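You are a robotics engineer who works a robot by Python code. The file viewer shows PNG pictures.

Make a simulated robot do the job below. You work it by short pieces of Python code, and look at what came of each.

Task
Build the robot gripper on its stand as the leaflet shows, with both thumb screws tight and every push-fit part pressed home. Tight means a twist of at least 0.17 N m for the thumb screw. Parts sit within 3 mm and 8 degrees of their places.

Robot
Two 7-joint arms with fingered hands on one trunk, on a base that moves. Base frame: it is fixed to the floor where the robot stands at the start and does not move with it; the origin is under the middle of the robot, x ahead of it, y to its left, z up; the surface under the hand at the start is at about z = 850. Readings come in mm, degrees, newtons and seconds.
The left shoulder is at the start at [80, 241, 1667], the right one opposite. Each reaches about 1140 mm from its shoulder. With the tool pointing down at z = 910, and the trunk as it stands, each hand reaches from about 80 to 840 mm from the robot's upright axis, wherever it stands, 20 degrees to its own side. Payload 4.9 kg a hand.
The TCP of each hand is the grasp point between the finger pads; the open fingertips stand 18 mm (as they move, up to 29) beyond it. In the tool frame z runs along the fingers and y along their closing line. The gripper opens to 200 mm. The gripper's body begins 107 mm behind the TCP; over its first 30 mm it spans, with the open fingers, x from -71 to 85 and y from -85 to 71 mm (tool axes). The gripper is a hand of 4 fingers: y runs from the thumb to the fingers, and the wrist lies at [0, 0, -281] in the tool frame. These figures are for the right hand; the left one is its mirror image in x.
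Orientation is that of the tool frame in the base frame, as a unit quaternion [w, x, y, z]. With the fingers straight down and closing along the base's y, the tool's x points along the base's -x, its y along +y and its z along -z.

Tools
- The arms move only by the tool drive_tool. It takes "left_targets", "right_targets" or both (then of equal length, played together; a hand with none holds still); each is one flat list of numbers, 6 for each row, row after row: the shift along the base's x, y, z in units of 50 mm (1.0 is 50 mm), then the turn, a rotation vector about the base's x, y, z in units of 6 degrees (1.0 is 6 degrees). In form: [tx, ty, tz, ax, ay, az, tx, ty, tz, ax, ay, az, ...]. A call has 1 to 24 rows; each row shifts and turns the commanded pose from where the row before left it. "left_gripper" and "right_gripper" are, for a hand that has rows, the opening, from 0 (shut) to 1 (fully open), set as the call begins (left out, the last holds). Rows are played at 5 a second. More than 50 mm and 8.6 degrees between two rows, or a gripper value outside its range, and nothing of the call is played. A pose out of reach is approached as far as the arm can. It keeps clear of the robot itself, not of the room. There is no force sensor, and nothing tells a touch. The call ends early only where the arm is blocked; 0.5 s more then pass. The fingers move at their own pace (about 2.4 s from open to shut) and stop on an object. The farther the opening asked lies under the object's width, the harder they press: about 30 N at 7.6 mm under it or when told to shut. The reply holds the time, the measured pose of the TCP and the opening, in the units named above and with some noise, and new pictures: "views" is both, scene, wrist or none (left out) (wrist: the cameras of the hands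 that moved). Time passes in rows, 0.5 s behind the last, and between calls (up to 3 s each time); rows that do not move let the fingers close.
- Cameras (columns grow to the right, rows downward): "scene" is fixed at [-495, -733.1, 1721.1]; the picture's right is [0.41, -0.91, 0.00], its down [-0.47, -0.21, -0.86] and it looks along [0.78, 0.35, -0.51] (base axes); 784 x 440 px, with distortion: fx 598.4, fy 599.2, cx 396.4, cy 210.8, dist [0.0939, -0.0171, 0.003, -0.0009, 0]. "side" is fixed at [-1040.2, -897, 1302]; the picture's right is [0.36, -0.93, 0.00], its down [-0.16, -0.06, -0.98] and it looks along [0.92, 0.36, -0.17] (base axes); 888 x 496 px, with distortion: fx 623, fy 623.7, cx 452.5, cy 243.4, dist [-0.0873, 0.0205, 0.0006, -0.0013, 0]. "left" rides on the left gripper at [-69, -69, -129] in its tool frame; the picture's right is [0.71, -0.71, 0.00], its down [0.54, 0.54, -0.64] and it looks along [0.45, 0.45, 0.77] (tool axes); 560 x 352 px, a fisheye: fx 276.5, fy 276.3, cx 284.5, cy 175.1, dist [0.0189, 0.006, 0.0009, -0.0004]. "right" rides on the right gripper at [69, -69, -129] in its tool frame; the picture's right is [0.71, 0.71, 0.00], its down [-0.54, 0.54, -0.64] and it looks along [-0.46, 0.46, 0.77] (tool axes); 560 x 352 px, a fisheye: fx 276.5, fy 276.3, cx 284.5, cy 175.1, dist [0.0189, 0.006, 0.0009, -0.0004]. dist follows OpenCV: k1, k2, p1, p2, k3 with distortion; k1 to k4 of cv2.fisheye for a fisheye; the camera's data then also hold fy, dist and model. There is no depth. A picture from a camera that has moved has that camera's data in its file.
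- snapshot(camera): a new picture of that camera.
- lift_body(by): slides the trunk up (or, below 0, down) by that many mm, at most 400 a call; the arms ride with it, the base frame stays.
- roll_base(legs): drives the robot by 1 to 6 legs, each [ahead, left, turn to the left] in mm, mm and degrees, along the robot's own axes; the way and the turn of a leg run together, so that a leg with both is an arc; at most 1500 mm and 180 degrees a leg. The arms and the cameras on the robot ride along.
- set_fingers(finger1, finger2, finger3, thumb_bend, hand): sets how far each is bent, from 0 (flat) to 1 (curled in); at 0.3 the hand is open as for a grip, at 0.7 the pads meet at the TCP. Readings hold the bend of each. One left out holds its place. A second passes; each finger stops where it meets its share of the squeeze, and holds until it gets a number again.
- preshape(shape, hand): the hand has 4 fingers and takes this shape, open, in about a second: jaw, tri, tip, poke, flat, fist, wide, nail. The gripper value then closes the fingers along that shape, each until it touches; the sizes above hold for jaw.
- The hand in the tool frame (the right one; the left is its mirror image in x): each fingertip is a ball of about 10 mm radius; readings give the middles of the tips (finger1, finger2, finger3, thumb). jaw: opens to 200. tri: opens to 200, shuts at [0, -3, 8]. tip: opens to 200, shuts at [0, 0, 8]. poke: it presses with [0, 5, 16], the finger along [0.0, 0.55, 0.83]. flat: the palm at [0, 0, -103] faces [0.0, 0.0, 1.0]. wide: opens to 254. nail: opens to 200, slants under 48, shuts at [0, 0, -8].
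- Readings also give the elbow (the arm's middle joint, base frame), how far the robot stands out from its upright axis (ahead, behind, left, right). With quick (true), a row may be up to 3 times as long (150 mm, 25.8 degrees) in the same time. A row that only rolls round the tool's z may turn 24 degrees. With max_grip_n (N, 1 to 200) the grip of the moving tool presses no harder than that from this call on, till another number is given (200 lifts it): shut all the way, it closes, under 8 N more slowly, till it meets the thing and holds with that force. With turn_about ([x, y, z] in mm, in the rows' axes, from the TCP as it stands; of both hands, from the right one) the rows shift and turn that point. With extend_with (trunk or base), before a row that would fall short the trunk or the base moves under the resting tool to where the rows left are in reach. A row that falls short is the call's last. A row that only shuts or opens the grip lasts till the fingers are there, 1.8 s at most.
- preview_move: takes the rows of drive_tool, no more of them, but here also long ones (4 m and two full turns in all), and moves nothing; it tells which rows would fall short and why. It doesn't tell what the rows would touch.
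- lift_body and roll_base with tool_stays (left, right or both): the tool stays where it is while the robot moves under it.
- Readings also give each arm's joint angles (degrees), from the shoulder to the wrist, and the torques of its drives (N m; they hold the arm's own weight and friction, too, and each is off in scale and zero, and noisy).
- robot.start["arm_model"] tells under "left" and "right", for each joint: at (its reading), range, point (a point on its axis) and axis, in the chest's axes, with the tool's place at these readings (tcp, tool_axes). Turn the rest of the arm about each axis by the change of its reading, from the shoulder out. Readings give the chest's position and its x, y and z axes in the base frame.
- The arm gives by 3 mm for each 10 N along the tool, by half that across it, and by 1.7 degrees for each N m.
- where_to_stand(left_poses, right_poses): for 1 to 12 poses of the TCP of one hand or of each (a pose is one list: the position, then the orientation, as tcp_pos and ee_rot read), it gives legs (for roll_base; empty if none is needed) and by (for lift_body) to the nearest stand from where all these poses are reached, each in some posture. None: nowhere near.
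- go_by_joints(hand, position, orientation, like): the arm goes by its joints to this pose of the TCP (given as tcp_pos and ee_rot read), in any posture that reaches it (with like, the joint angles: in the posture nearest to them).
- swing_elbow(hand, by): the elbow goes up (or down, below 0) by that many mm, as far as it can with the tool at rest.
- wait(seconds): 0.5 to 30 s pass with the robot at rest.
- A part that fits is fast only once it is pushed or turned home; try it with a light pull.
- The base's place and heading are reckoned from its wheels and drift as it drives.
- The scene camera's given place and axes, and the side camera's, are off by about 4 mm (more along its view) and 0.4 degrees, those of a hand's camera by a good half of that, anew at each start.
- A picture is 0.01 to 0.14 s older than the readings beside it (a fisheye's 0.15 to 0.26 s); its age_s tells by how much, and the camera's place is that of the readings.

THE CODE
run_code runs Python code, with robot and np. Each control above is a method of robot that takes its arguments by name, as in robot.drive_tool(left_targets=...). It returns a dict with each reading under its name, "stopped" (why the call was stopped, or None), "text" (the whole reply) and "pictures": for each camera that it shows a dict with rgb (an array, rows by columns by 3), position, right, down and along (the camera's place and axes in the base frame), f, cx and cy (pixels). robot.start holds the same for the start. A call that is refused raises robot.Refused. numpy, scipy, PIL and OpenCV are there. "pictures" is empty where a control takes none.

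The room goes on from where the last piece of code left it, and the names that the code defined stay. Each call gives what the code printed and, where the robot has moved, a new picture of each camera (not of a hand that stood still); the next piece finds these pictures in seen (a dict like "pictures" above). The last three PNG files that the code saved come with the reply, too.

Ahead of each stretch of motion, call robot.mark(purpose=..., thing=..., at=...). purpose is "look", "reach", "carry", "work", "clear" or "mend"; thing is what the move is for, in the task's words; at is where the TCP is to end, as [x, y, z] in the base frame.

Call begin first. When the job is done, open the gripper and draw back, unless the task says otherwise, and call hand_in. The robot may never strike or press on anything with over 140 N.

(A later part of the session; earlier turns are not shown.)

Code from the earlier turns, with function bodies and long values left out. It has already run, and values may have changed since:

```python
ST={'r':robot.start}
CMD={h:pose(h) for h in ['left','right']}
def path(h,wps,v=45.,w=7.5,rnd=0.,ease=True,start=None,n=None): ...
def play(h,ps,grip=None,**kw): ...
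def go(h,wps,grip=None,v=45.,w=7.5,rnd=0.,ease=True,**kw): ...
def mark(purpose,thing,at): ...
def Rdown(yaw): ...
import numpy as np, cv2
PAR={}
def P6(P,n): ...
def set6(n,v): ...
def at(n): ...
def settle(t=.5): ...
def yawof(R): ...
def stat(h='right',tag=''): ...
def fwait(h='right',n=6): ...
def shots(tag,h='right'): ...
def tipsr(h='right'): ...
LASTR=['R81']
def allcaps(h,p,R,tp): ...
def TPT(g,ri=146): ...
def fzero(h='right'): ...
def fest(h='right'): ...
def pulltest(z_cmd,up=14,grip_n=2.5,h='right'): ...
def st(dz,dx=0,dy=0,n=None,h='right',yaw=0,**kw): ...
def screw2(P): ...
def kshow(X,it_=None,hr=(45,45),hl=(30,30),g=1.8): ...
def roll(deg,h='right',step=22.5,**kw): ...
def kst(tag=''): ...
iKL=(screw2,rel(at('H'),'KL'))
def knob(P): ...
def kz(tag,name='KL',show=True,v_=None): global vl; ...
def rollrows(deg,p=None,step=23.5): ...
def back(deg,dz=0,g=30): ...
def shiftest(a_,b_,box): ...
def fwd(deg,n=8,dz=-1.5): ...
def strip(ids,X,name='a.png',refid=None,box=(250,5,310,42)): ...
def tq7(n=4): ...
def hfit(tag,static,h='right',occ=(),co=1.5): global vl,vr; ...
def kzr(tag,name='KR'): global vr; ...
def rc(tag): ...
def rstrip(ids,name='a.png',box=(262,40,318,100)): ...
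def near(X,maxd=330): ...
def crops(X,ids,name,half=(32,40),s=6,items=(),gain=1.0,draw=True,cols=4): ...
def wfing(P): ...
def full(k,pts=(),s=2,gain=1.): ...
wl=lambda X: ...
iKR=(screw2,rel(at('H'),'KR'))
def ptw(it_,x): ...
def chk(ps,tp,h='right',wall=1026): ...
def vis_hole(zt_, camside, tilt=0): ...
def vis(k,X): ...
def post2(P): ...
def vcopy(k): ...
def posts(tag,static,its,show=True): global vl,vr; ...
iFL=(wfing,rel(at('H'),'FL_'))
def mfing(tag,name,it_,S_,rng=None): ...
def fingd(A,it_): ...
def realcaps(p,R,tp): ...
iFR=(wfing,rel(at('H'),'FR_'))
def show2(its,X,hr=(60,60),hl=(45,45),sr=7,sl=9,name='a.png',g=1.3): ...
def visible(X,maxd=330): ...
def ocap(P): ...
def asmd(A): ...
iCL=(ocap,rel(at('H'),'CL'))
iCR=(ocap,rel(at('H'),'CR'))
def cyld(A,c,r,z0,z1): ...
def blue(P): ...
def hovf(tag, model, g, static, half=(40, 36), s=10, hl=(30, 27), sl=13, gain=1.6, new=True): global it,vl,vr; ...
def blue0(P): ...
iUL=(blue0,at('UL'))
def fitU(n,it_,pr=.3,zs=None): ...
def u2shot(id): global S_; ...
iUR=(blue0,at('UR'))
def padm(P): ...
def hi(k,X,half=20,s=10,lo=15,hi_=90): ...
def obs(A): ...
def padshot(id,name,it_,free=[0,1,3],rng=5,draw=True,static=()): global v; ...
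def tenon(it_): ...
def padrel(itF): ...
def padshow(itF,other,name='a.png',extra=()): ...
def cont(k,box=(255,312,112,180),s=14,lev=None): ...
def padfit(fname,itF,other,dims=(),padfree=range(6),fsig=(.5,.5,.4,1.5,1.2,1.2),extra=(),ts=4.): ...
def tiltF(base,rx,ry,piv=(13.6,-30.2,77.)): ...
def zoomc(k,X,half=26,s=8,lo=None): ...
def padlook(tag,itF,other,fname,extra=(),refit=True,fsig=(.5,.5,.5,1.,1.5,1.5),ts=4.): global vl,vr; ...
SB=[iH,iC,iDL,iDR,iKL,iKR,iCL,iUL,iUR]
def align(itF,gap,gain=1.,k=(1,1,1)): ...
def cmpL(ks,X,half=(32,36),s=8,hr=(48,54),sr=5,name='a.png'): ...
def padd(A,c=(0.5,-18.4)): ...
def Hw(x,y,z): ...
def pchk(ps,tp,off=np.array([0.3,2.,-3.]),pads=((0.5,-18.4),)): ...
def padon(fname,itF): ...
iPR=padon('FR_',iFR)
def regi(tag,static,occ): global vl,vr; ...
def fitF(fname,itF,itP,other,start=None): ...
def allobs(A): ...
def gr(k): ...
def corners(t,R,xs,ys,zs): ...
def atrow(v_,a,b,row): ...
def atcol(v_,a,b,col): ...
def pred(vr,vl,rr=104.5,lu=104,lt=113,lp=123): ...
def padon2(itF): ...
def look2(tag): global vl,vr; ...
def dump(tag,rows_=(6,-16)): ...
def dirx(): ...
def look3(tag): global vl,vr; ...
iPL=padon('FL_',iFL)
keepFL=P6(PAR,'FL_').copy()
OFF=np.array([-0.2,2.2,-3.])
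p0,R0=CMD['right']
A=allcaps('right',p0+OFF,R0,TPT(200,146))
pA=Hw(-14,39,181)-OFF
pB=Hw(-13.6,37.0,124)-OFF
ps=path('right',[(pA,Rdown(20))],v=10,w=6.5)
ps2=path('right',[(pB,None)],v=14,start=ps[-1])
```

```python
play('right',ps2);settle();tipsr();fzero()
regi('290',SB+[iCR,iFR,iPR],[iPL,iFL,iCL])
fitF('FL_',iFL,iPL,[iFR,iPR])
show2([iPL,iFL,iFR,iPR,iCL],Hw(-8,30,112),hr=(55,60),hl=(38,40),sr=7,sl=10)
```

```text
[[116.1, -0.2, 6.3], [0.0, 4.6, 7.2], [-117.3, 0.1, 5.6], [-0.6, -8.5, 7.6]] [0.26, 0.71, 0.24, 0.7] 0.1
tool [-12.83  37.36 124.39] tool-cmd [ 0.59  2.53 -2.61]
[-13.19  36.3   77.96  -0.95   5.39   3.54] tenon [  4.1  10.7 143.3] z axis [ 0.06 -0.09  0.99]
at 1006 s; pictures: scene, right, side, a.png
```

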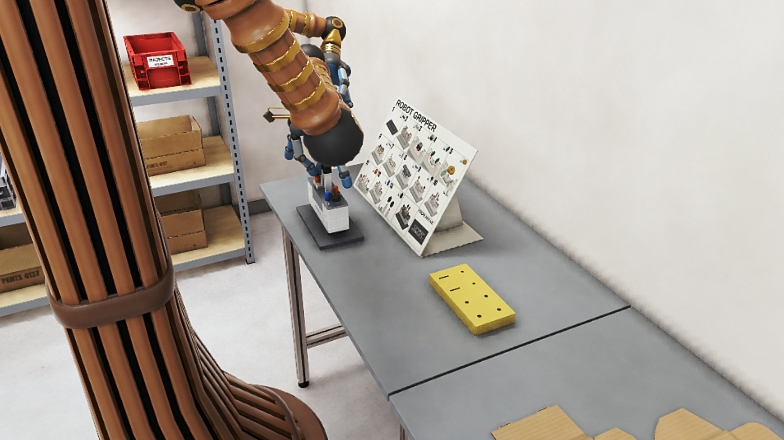

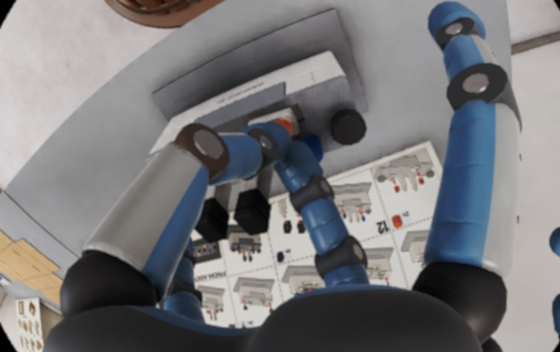

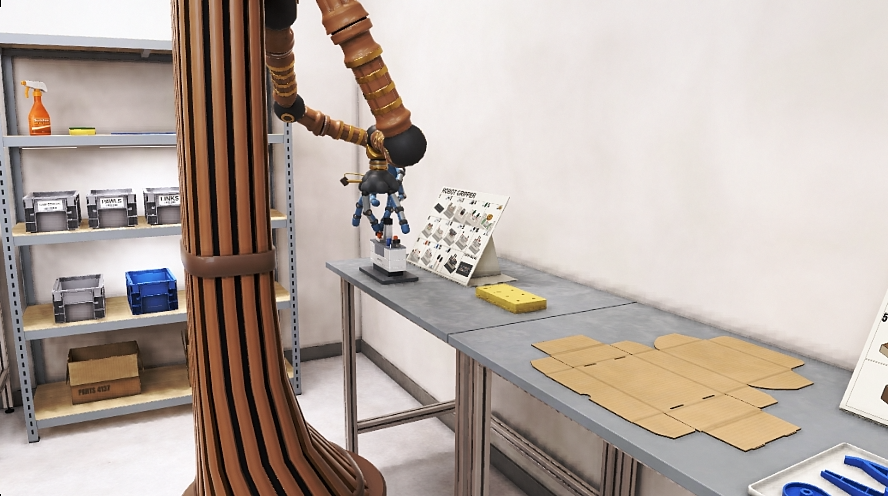

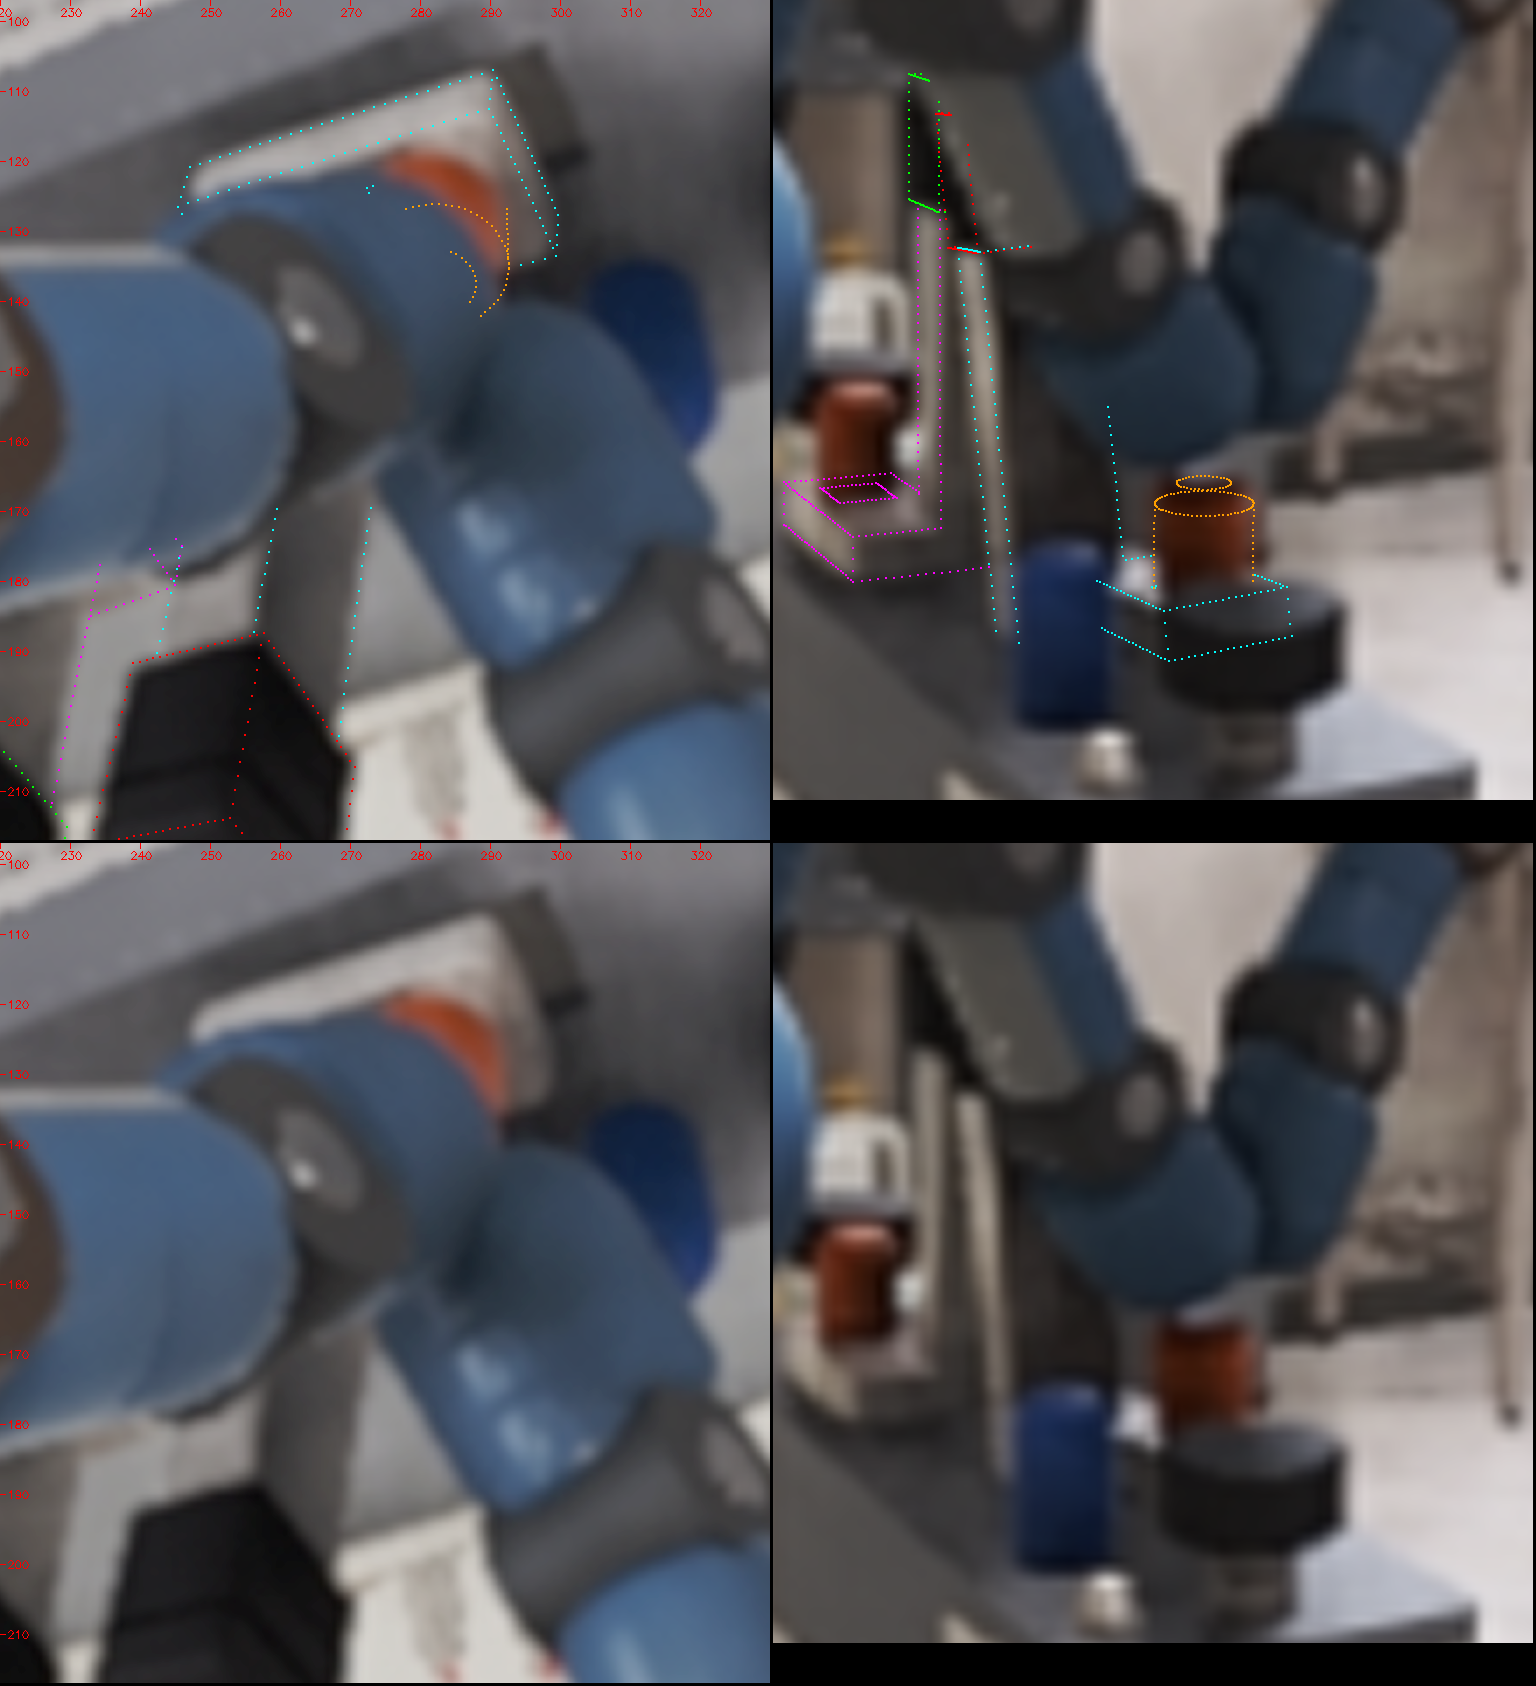

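```python
mark('work','left orange cap (press home)',CMD['right'][0]+[0.8,0,-18])
st(-5,dx=0.9,dy=-0.1,n=2)
for i in range(7):
    F=st(-2.7,dx=-0.2 if i>1 else 0)
    if F>23: break
settle();print(fest());tipsr()
regi('291',SB+[iCR,iFR,iPR],[iPL,iFL,iCL])
mark('clear','left orange cap',CMD['right'][0]+[0,1.5,22])
go('right',[(CMD['right'][0]+[0,0,11],None),(CMD['right'][0]+[0,1.5,22],None)],v=6);settle()
regi('292',SB+[iCR,iFR,iPR],[iPL,iFL,iCL])
fitF('FL_',iFL,iPL,[iFR,iPR],keepFL)
show2([iPL,iFL,iFR,iPR,iCL],Hw(-8,30,112),hr=(55,60),hl=(38,40),sr=7,sl=10)
cmpL(['290','291','292'],Hw(-8,30,112),half=(30,40),s=8,hr=(48,64),name='b.png')
```

```text
cmdz 1006.1 z 1003.6 yield -2.5 F [0.7 0.2 0.1] gap 0.1 xyerr [0.8 2.9]
cmdz 1003.4 z 1003.5 yield 0.1 F [1.9 0.7 6.1] gap 0.1 xyerr [1.2 2.9]
cmdz 1000.7 z 1004.0 yield 3.3 F [ 2.4  0.8 12.8] gap 0.1 xyerr [-0.1  2.7]
cmdz 998.0 z 1003.7 yield 5.7 F [ 4.1  1.  17.7] gap 0.1 xyerr [0.4 2.9]
cmdz 995.3 z 1003.5 yield 8.2 F [ 5.1  3.1 21. ] gap 0.1 xyerr [1.  2.5]
cmdz 992.6 z 1002.8 yield 10.2 F [ 6.6  1.6 24.8] gap 0.1 xyerr [2.7 1.6]
[ 6.21  2.07 24.49]
[[138.5, 0.5, -6.9], [0.0, 0.8, 8.3], [-138.0, -0.1, -6.9], [-0.1, -13.4, 10.5]] [0.1, 0.71, 0.1, 0.7] 0.1
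tool [ -9.4   37.98 117.59] tool-cmd [3.73 3.14 9.09]
tool [-13.26  38.79 127.46] tool-cmd [-0.1   2.58 -3.04]
[-13.43  35.85  77.02  -1.16   0.9    0.24] tenon [ -0.   15.4 145.1] z axis [ 0.   -0.02  1.  ]
at 1012 s; pictures: scene, right, side, a.png, b.png
```

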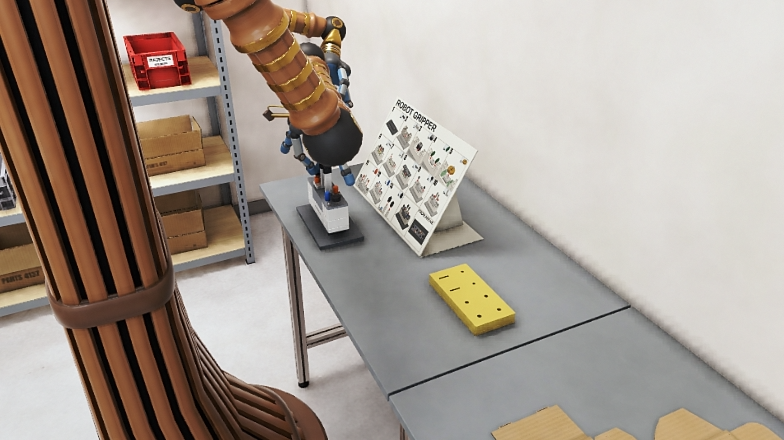

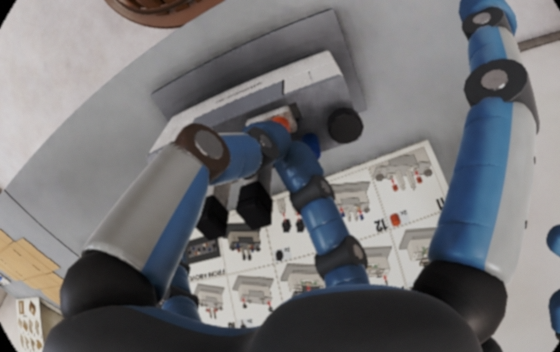

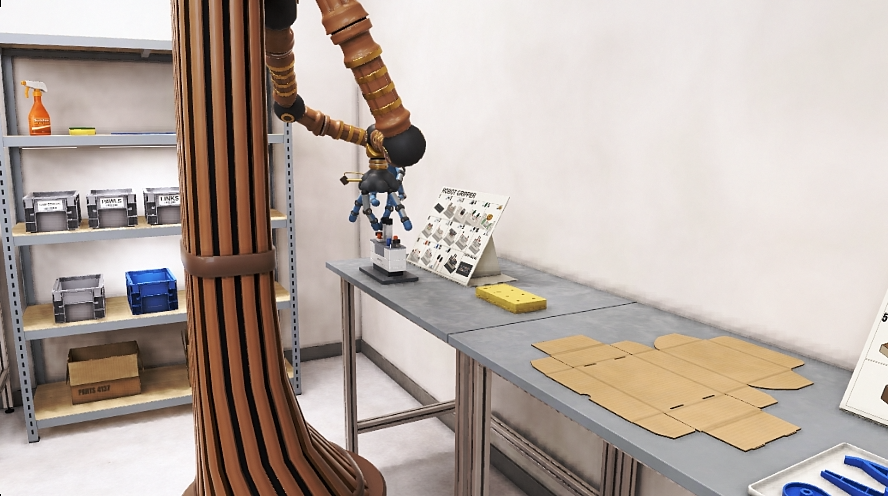

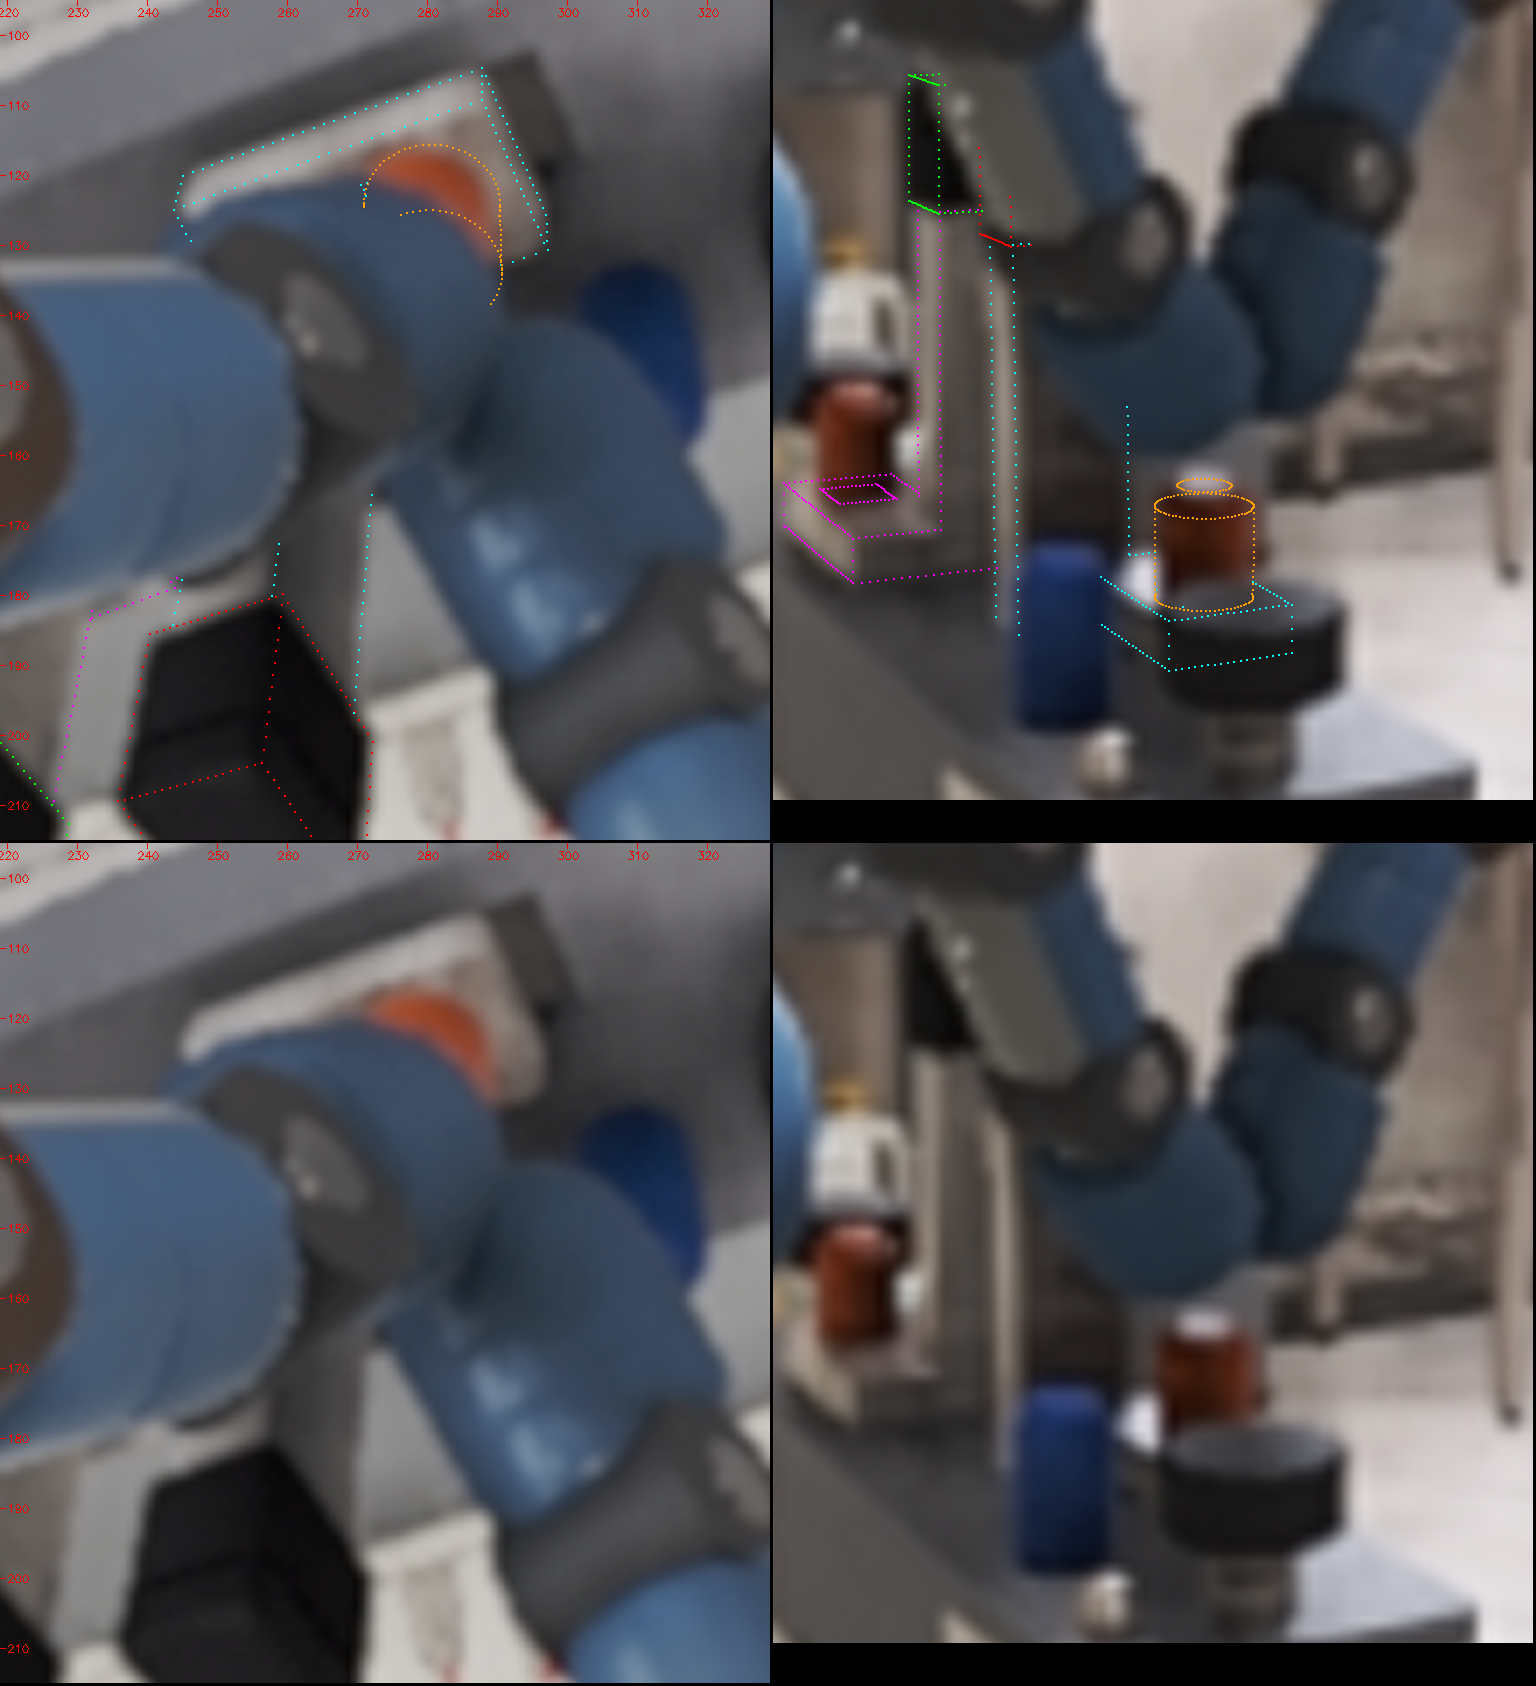

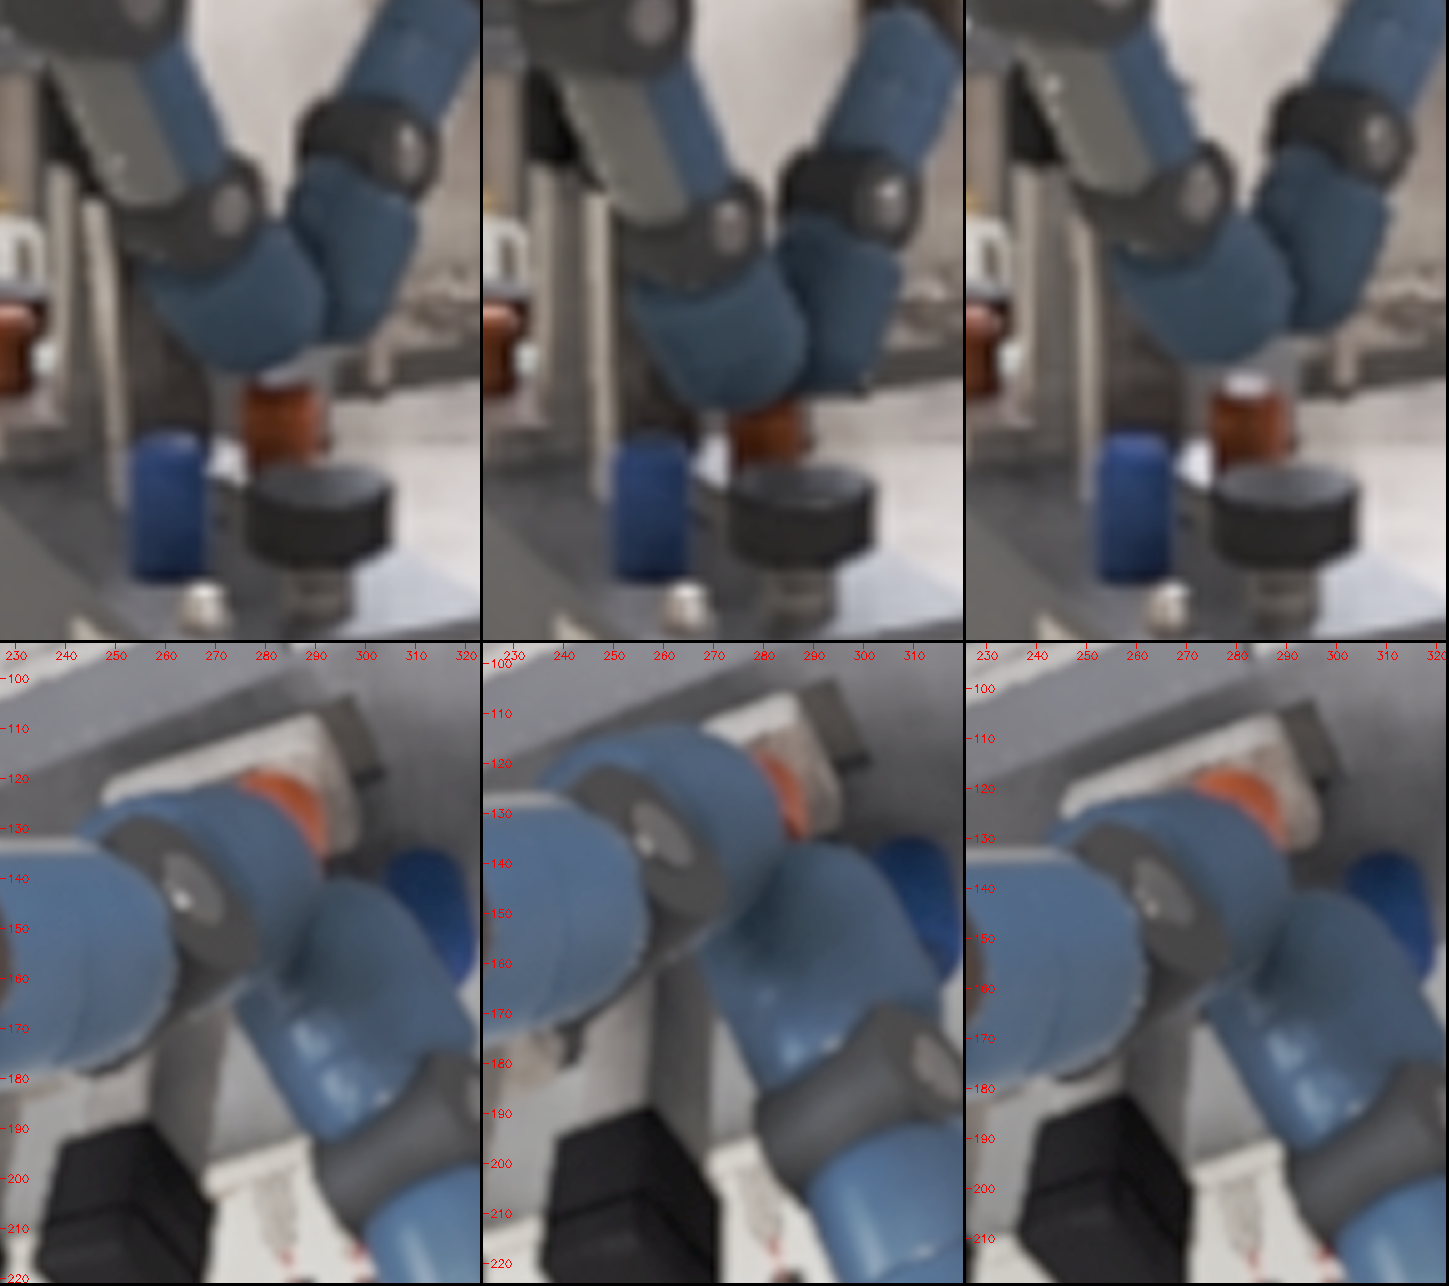

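```python
OFF=np.array([-0.1,2.6,-2.5])
tgt=Hw(0.2,15.9,151)-OFF
yH=-1.83-0.5
ps=path('right',[(Hw(-10,39,139)-OFF,Rdown(10)),(Hw(-1.0,36.5,151)-OFF,Rdown(yH)),(tgt,Rdown(yH))],v=9,w=6,rnd=.6)
pchk(ps,TPT(29,116),OFF,pads=((0,-16),(0,15.8)));m=chk(ps,TPT(29,146));assert m[2]>15
mark('reach','second pad (to try it with a light pull)',tgt)
play('right',ps,grip=29/200);settle();tipsr();fzero()
regi('293',SB+[iCR,iCL,iFR,iPR],[iPL,iFL])
fitF('FL_',iFL,iPL,[iFR,iPR])
show2([iPL,iFL,iFR,iPR,iCL],Hw(-3,20,128),hr=(55,60),hl=(38,40),sr=7,sl=10)
```

```text
{'kL': np.float64(23.2), 'kR': np.float64(21.3), 'cL': np.float64(18.0), 'cR': np.float64(28.3), 'uL': np.float64(16.3), 'uR': np.float64(37.8), 'fL': np.float64(7.8), 'fR': np.float64(22.5), 'cov': np.float64(39.4), 'std': np.float64(133.8), 'pad0': np.float64(18.4), 'pad1': np.float64(4.8)}
clear leaflet 170 wall 413 other hand 66
[[146.4, 0.3, -14.1], [-0.2, 24.0, 8.0], [-144.9, -0.3, -13.9], [0.2, -23.8, 7.8]] [0.0, 0.64, 0.0, 0.64] 29.4
tool [  0.25  15.28 151.3 ] tool-cmd [-0.07  1.98 -2.2 ]
[-13.51  35.9   77.03  -0.75   0.64   0.06] tenon [ -0.2  15.9 145.2] z axis [ 0.   -0.01  1.  ]
at 1015 s; pictures: scene, right, side, a.png
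```

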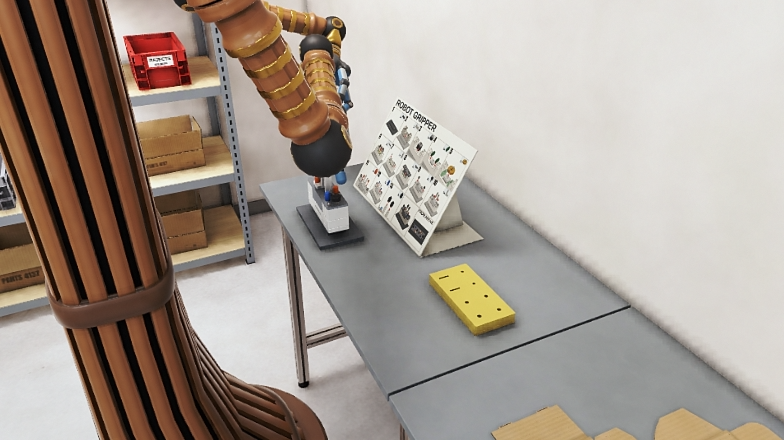

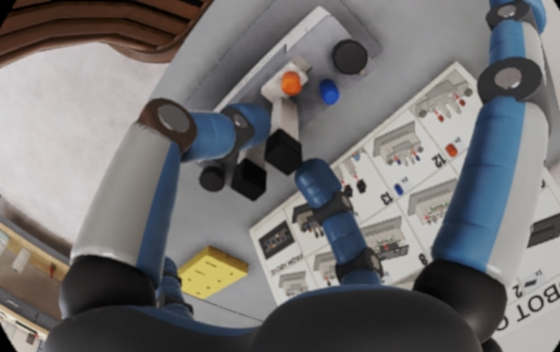

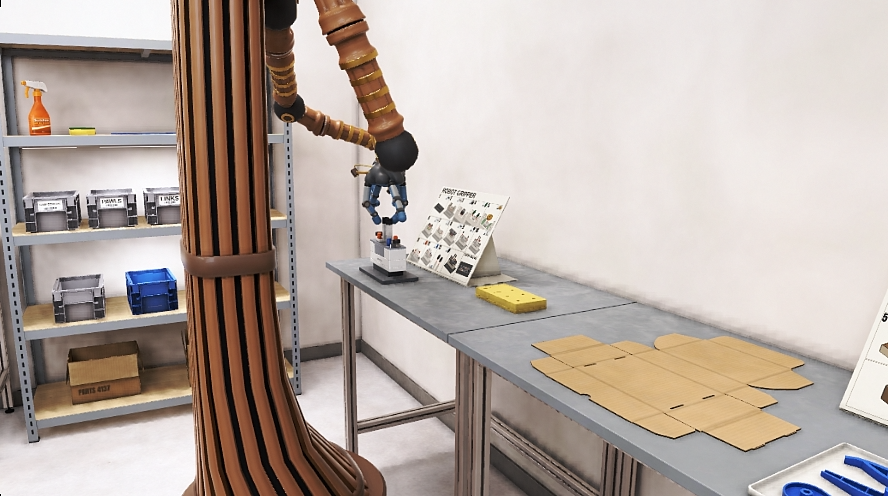

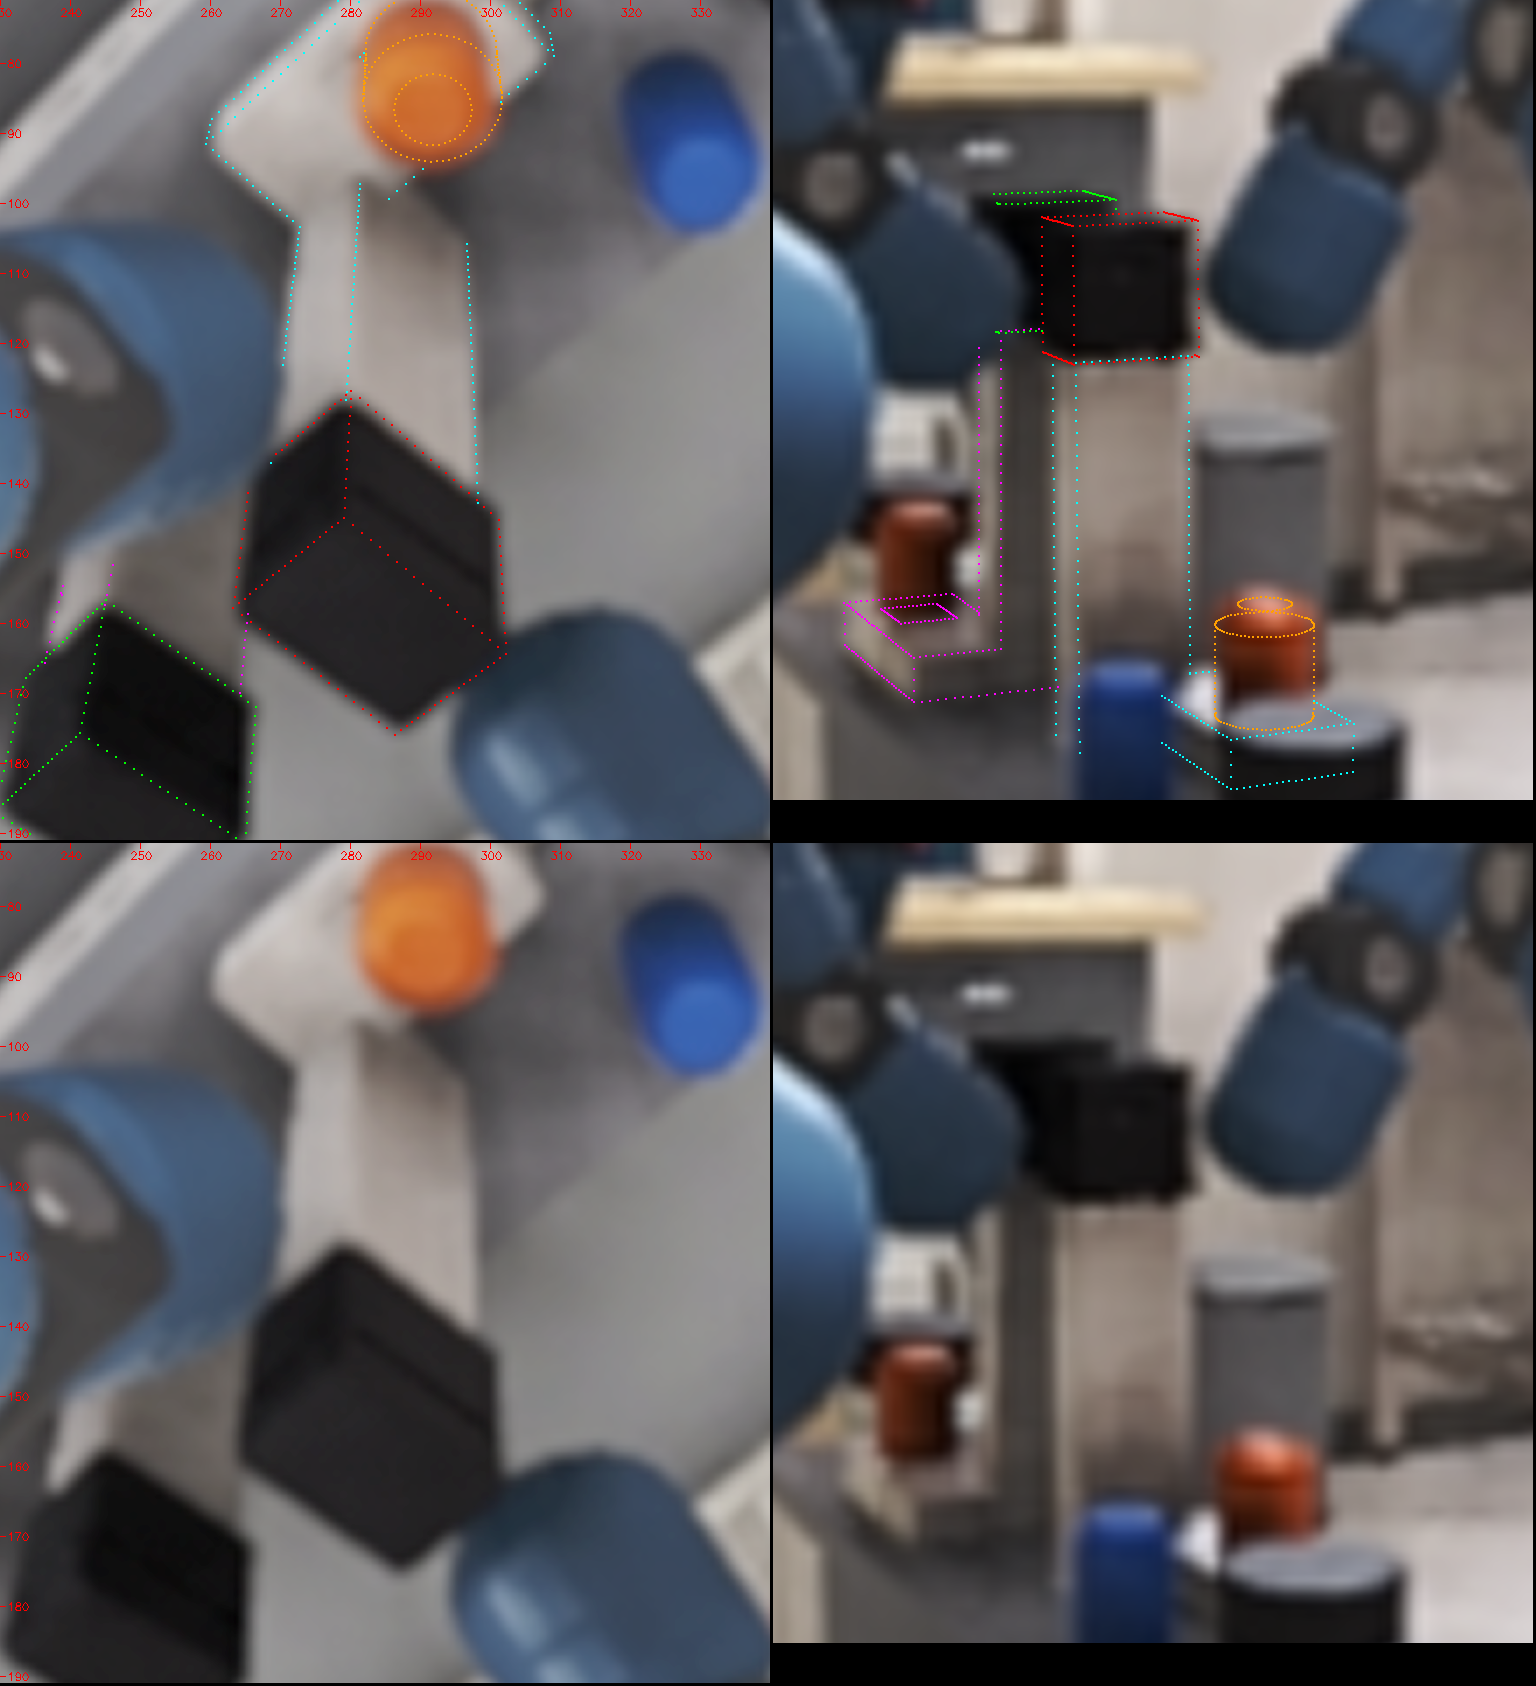

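```python
mark('work','second pad (light pull)',CMD['right'][0]+[0,1,8])
play('right',[CMD['right']],grip=0,max_grip_n=2);fwait();tipsr()
vr,vl=shots('294');set6('v_R294',P6(PAR,'v_R293'));print(fest())
st(6,dy=1.0,n=7);settle();print(fest());tipsr()
vr,vl=shots('295');set6('v_R295',P6(PAR,'v_R293'));LASTR[0]='R295'
cmpL(['293','294','295'],Hw(-6,24,122),half=(30,40),s=8,hr=(48,64))
```

```text
[[137.1, 0.0, -6.0], [-0.2, 17.5, 8.1], [-137.2, 0.5, -5.7], [0.1, -19.7, 8.0]] [0.11, 0.67, 0.11, 0.66] 17.5
[-0.24  0.3  -0.21]
cmdz 1043.6 z 1041.4 yield -2.2 F [-0.9 -0.2 -0.8] gap 17.7 xyerr [-0.7  2.7]
[-0.24  0.39 -1.08]
[[137.1, 0.0, -6.0], [-0.2, 17.5, 8.1], [-137.2, 0.5, -5.7], [0.1, -19.7, 8.0]] [0.11, 0.67, 0.11, 0.66] 17.7
at 1019 s; pictures: scene, right, side, a.png
```

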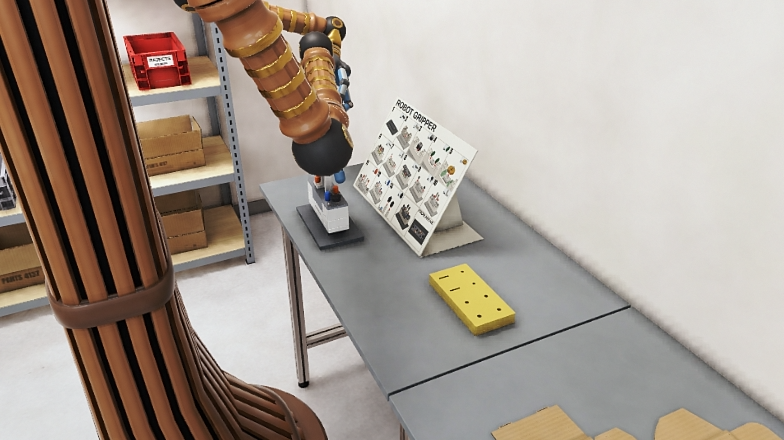

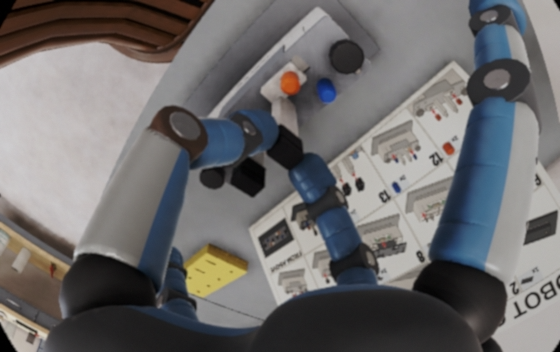

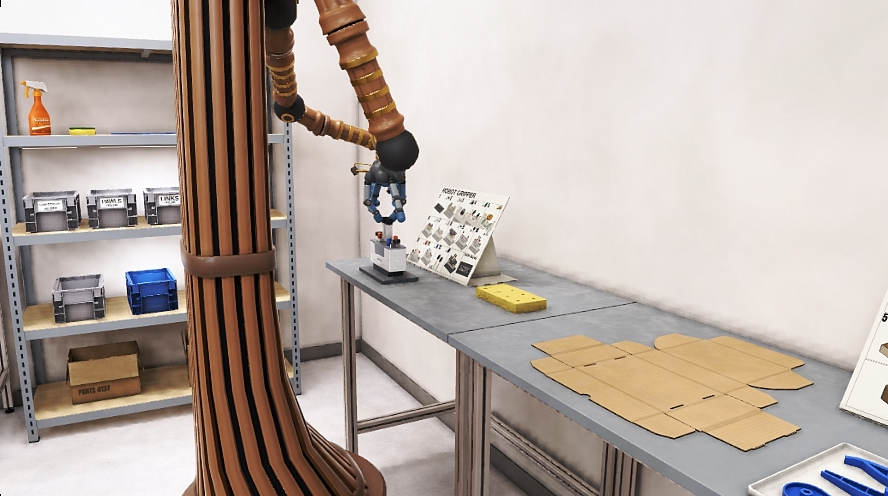

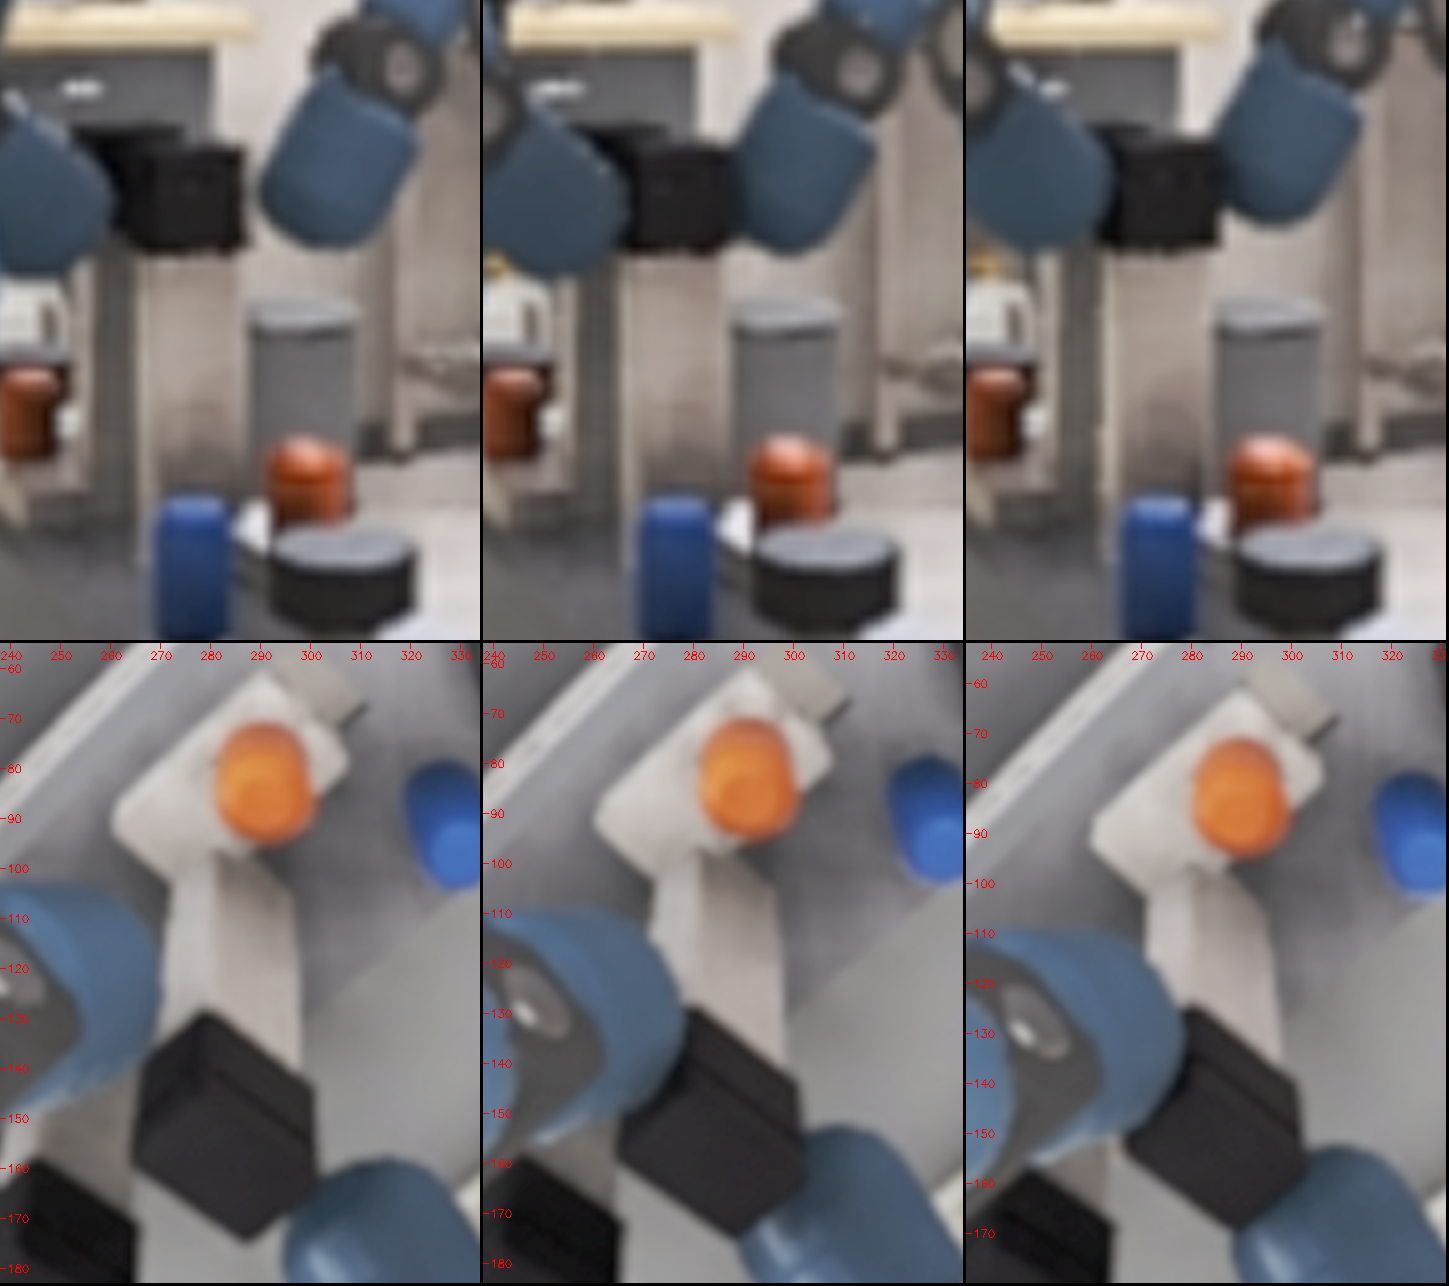

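```python
p0=CMD['right'][0].copy()
pU=np.array([505.,450.,1135.])
ps=path('right',[(p0+[0,0,26],None),(pU,Rdown(-12))],v=24,w=8,rnd=.5)
pchk(ps,TPT(29,146),np.array([0,2.2,-3]),pads=((0,-16),(0,16)));m=chk(ps,TPT(200,146));assert m[2]>20
mark('clear','finished gripper',pU)
play('right',[CMD['right']],grip=29/200,max_grip_n=200)
play('right',ps[:2]);play('right',ps[2:],grip=1.0);settle();tipsr()
regi('296',SB+[iCR,iCL],[iPL,iFL,iFR,iPR])
fitF('FL_',iFL,iPL,[iFR,iPR]);fitF('FR_',iFR,iPR,[iFL,iPL])
its=[iFL,iPL,iFR,iPR,iCL,iCR,iUL,iUR,iKL,iKR]
show2(its,Hw(0,0,105),hr=(100,90),hl=(50,50),sr=4,sl=8)
```

```text
{'kL': np.float64(72.5), 'kR': np.float64(81.8), 'cL': np.float64(50.1), 'cR': np.float64(64.7), 'uL': np.float64(58.8), 'uR': np.float64(76.8), 'fL': np.float64(13.1), 'fR': np.float64(27.3), 'cov': np.float64(75.4), 'std': np.float64(169.8), 'pad0': np.float64(19.8), 'pad1': np.float64(6.3)}
clear leaflet 111 wall 366 other hand 61
[[143.6, -0.6, -10.6], [0.1, 109.6, 8.2], [-146.6, 0.0, -12.4], [0.2, -109.9, 7.4]] [0.0, 0.3, 0.0, 0.3] 197.7
tool [-28.57  -2.89 248.66] tool-cmd [ 0.38  2.2  -2.27]
[-12.81  35.97  76.78  -0.56   0.78  -0.17] tenon [  0.3  15.8 145. ] z axis [-0.   -0.01  1.  ]
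[ 13.98 -36.18  77.24 182.55  -1.74  -0.21] tenon [ -0.6 -15.6 145. ] z axis [-0.    0.03  1.  ]
at 1024 s; pictures: scene, right, side, a.png
```

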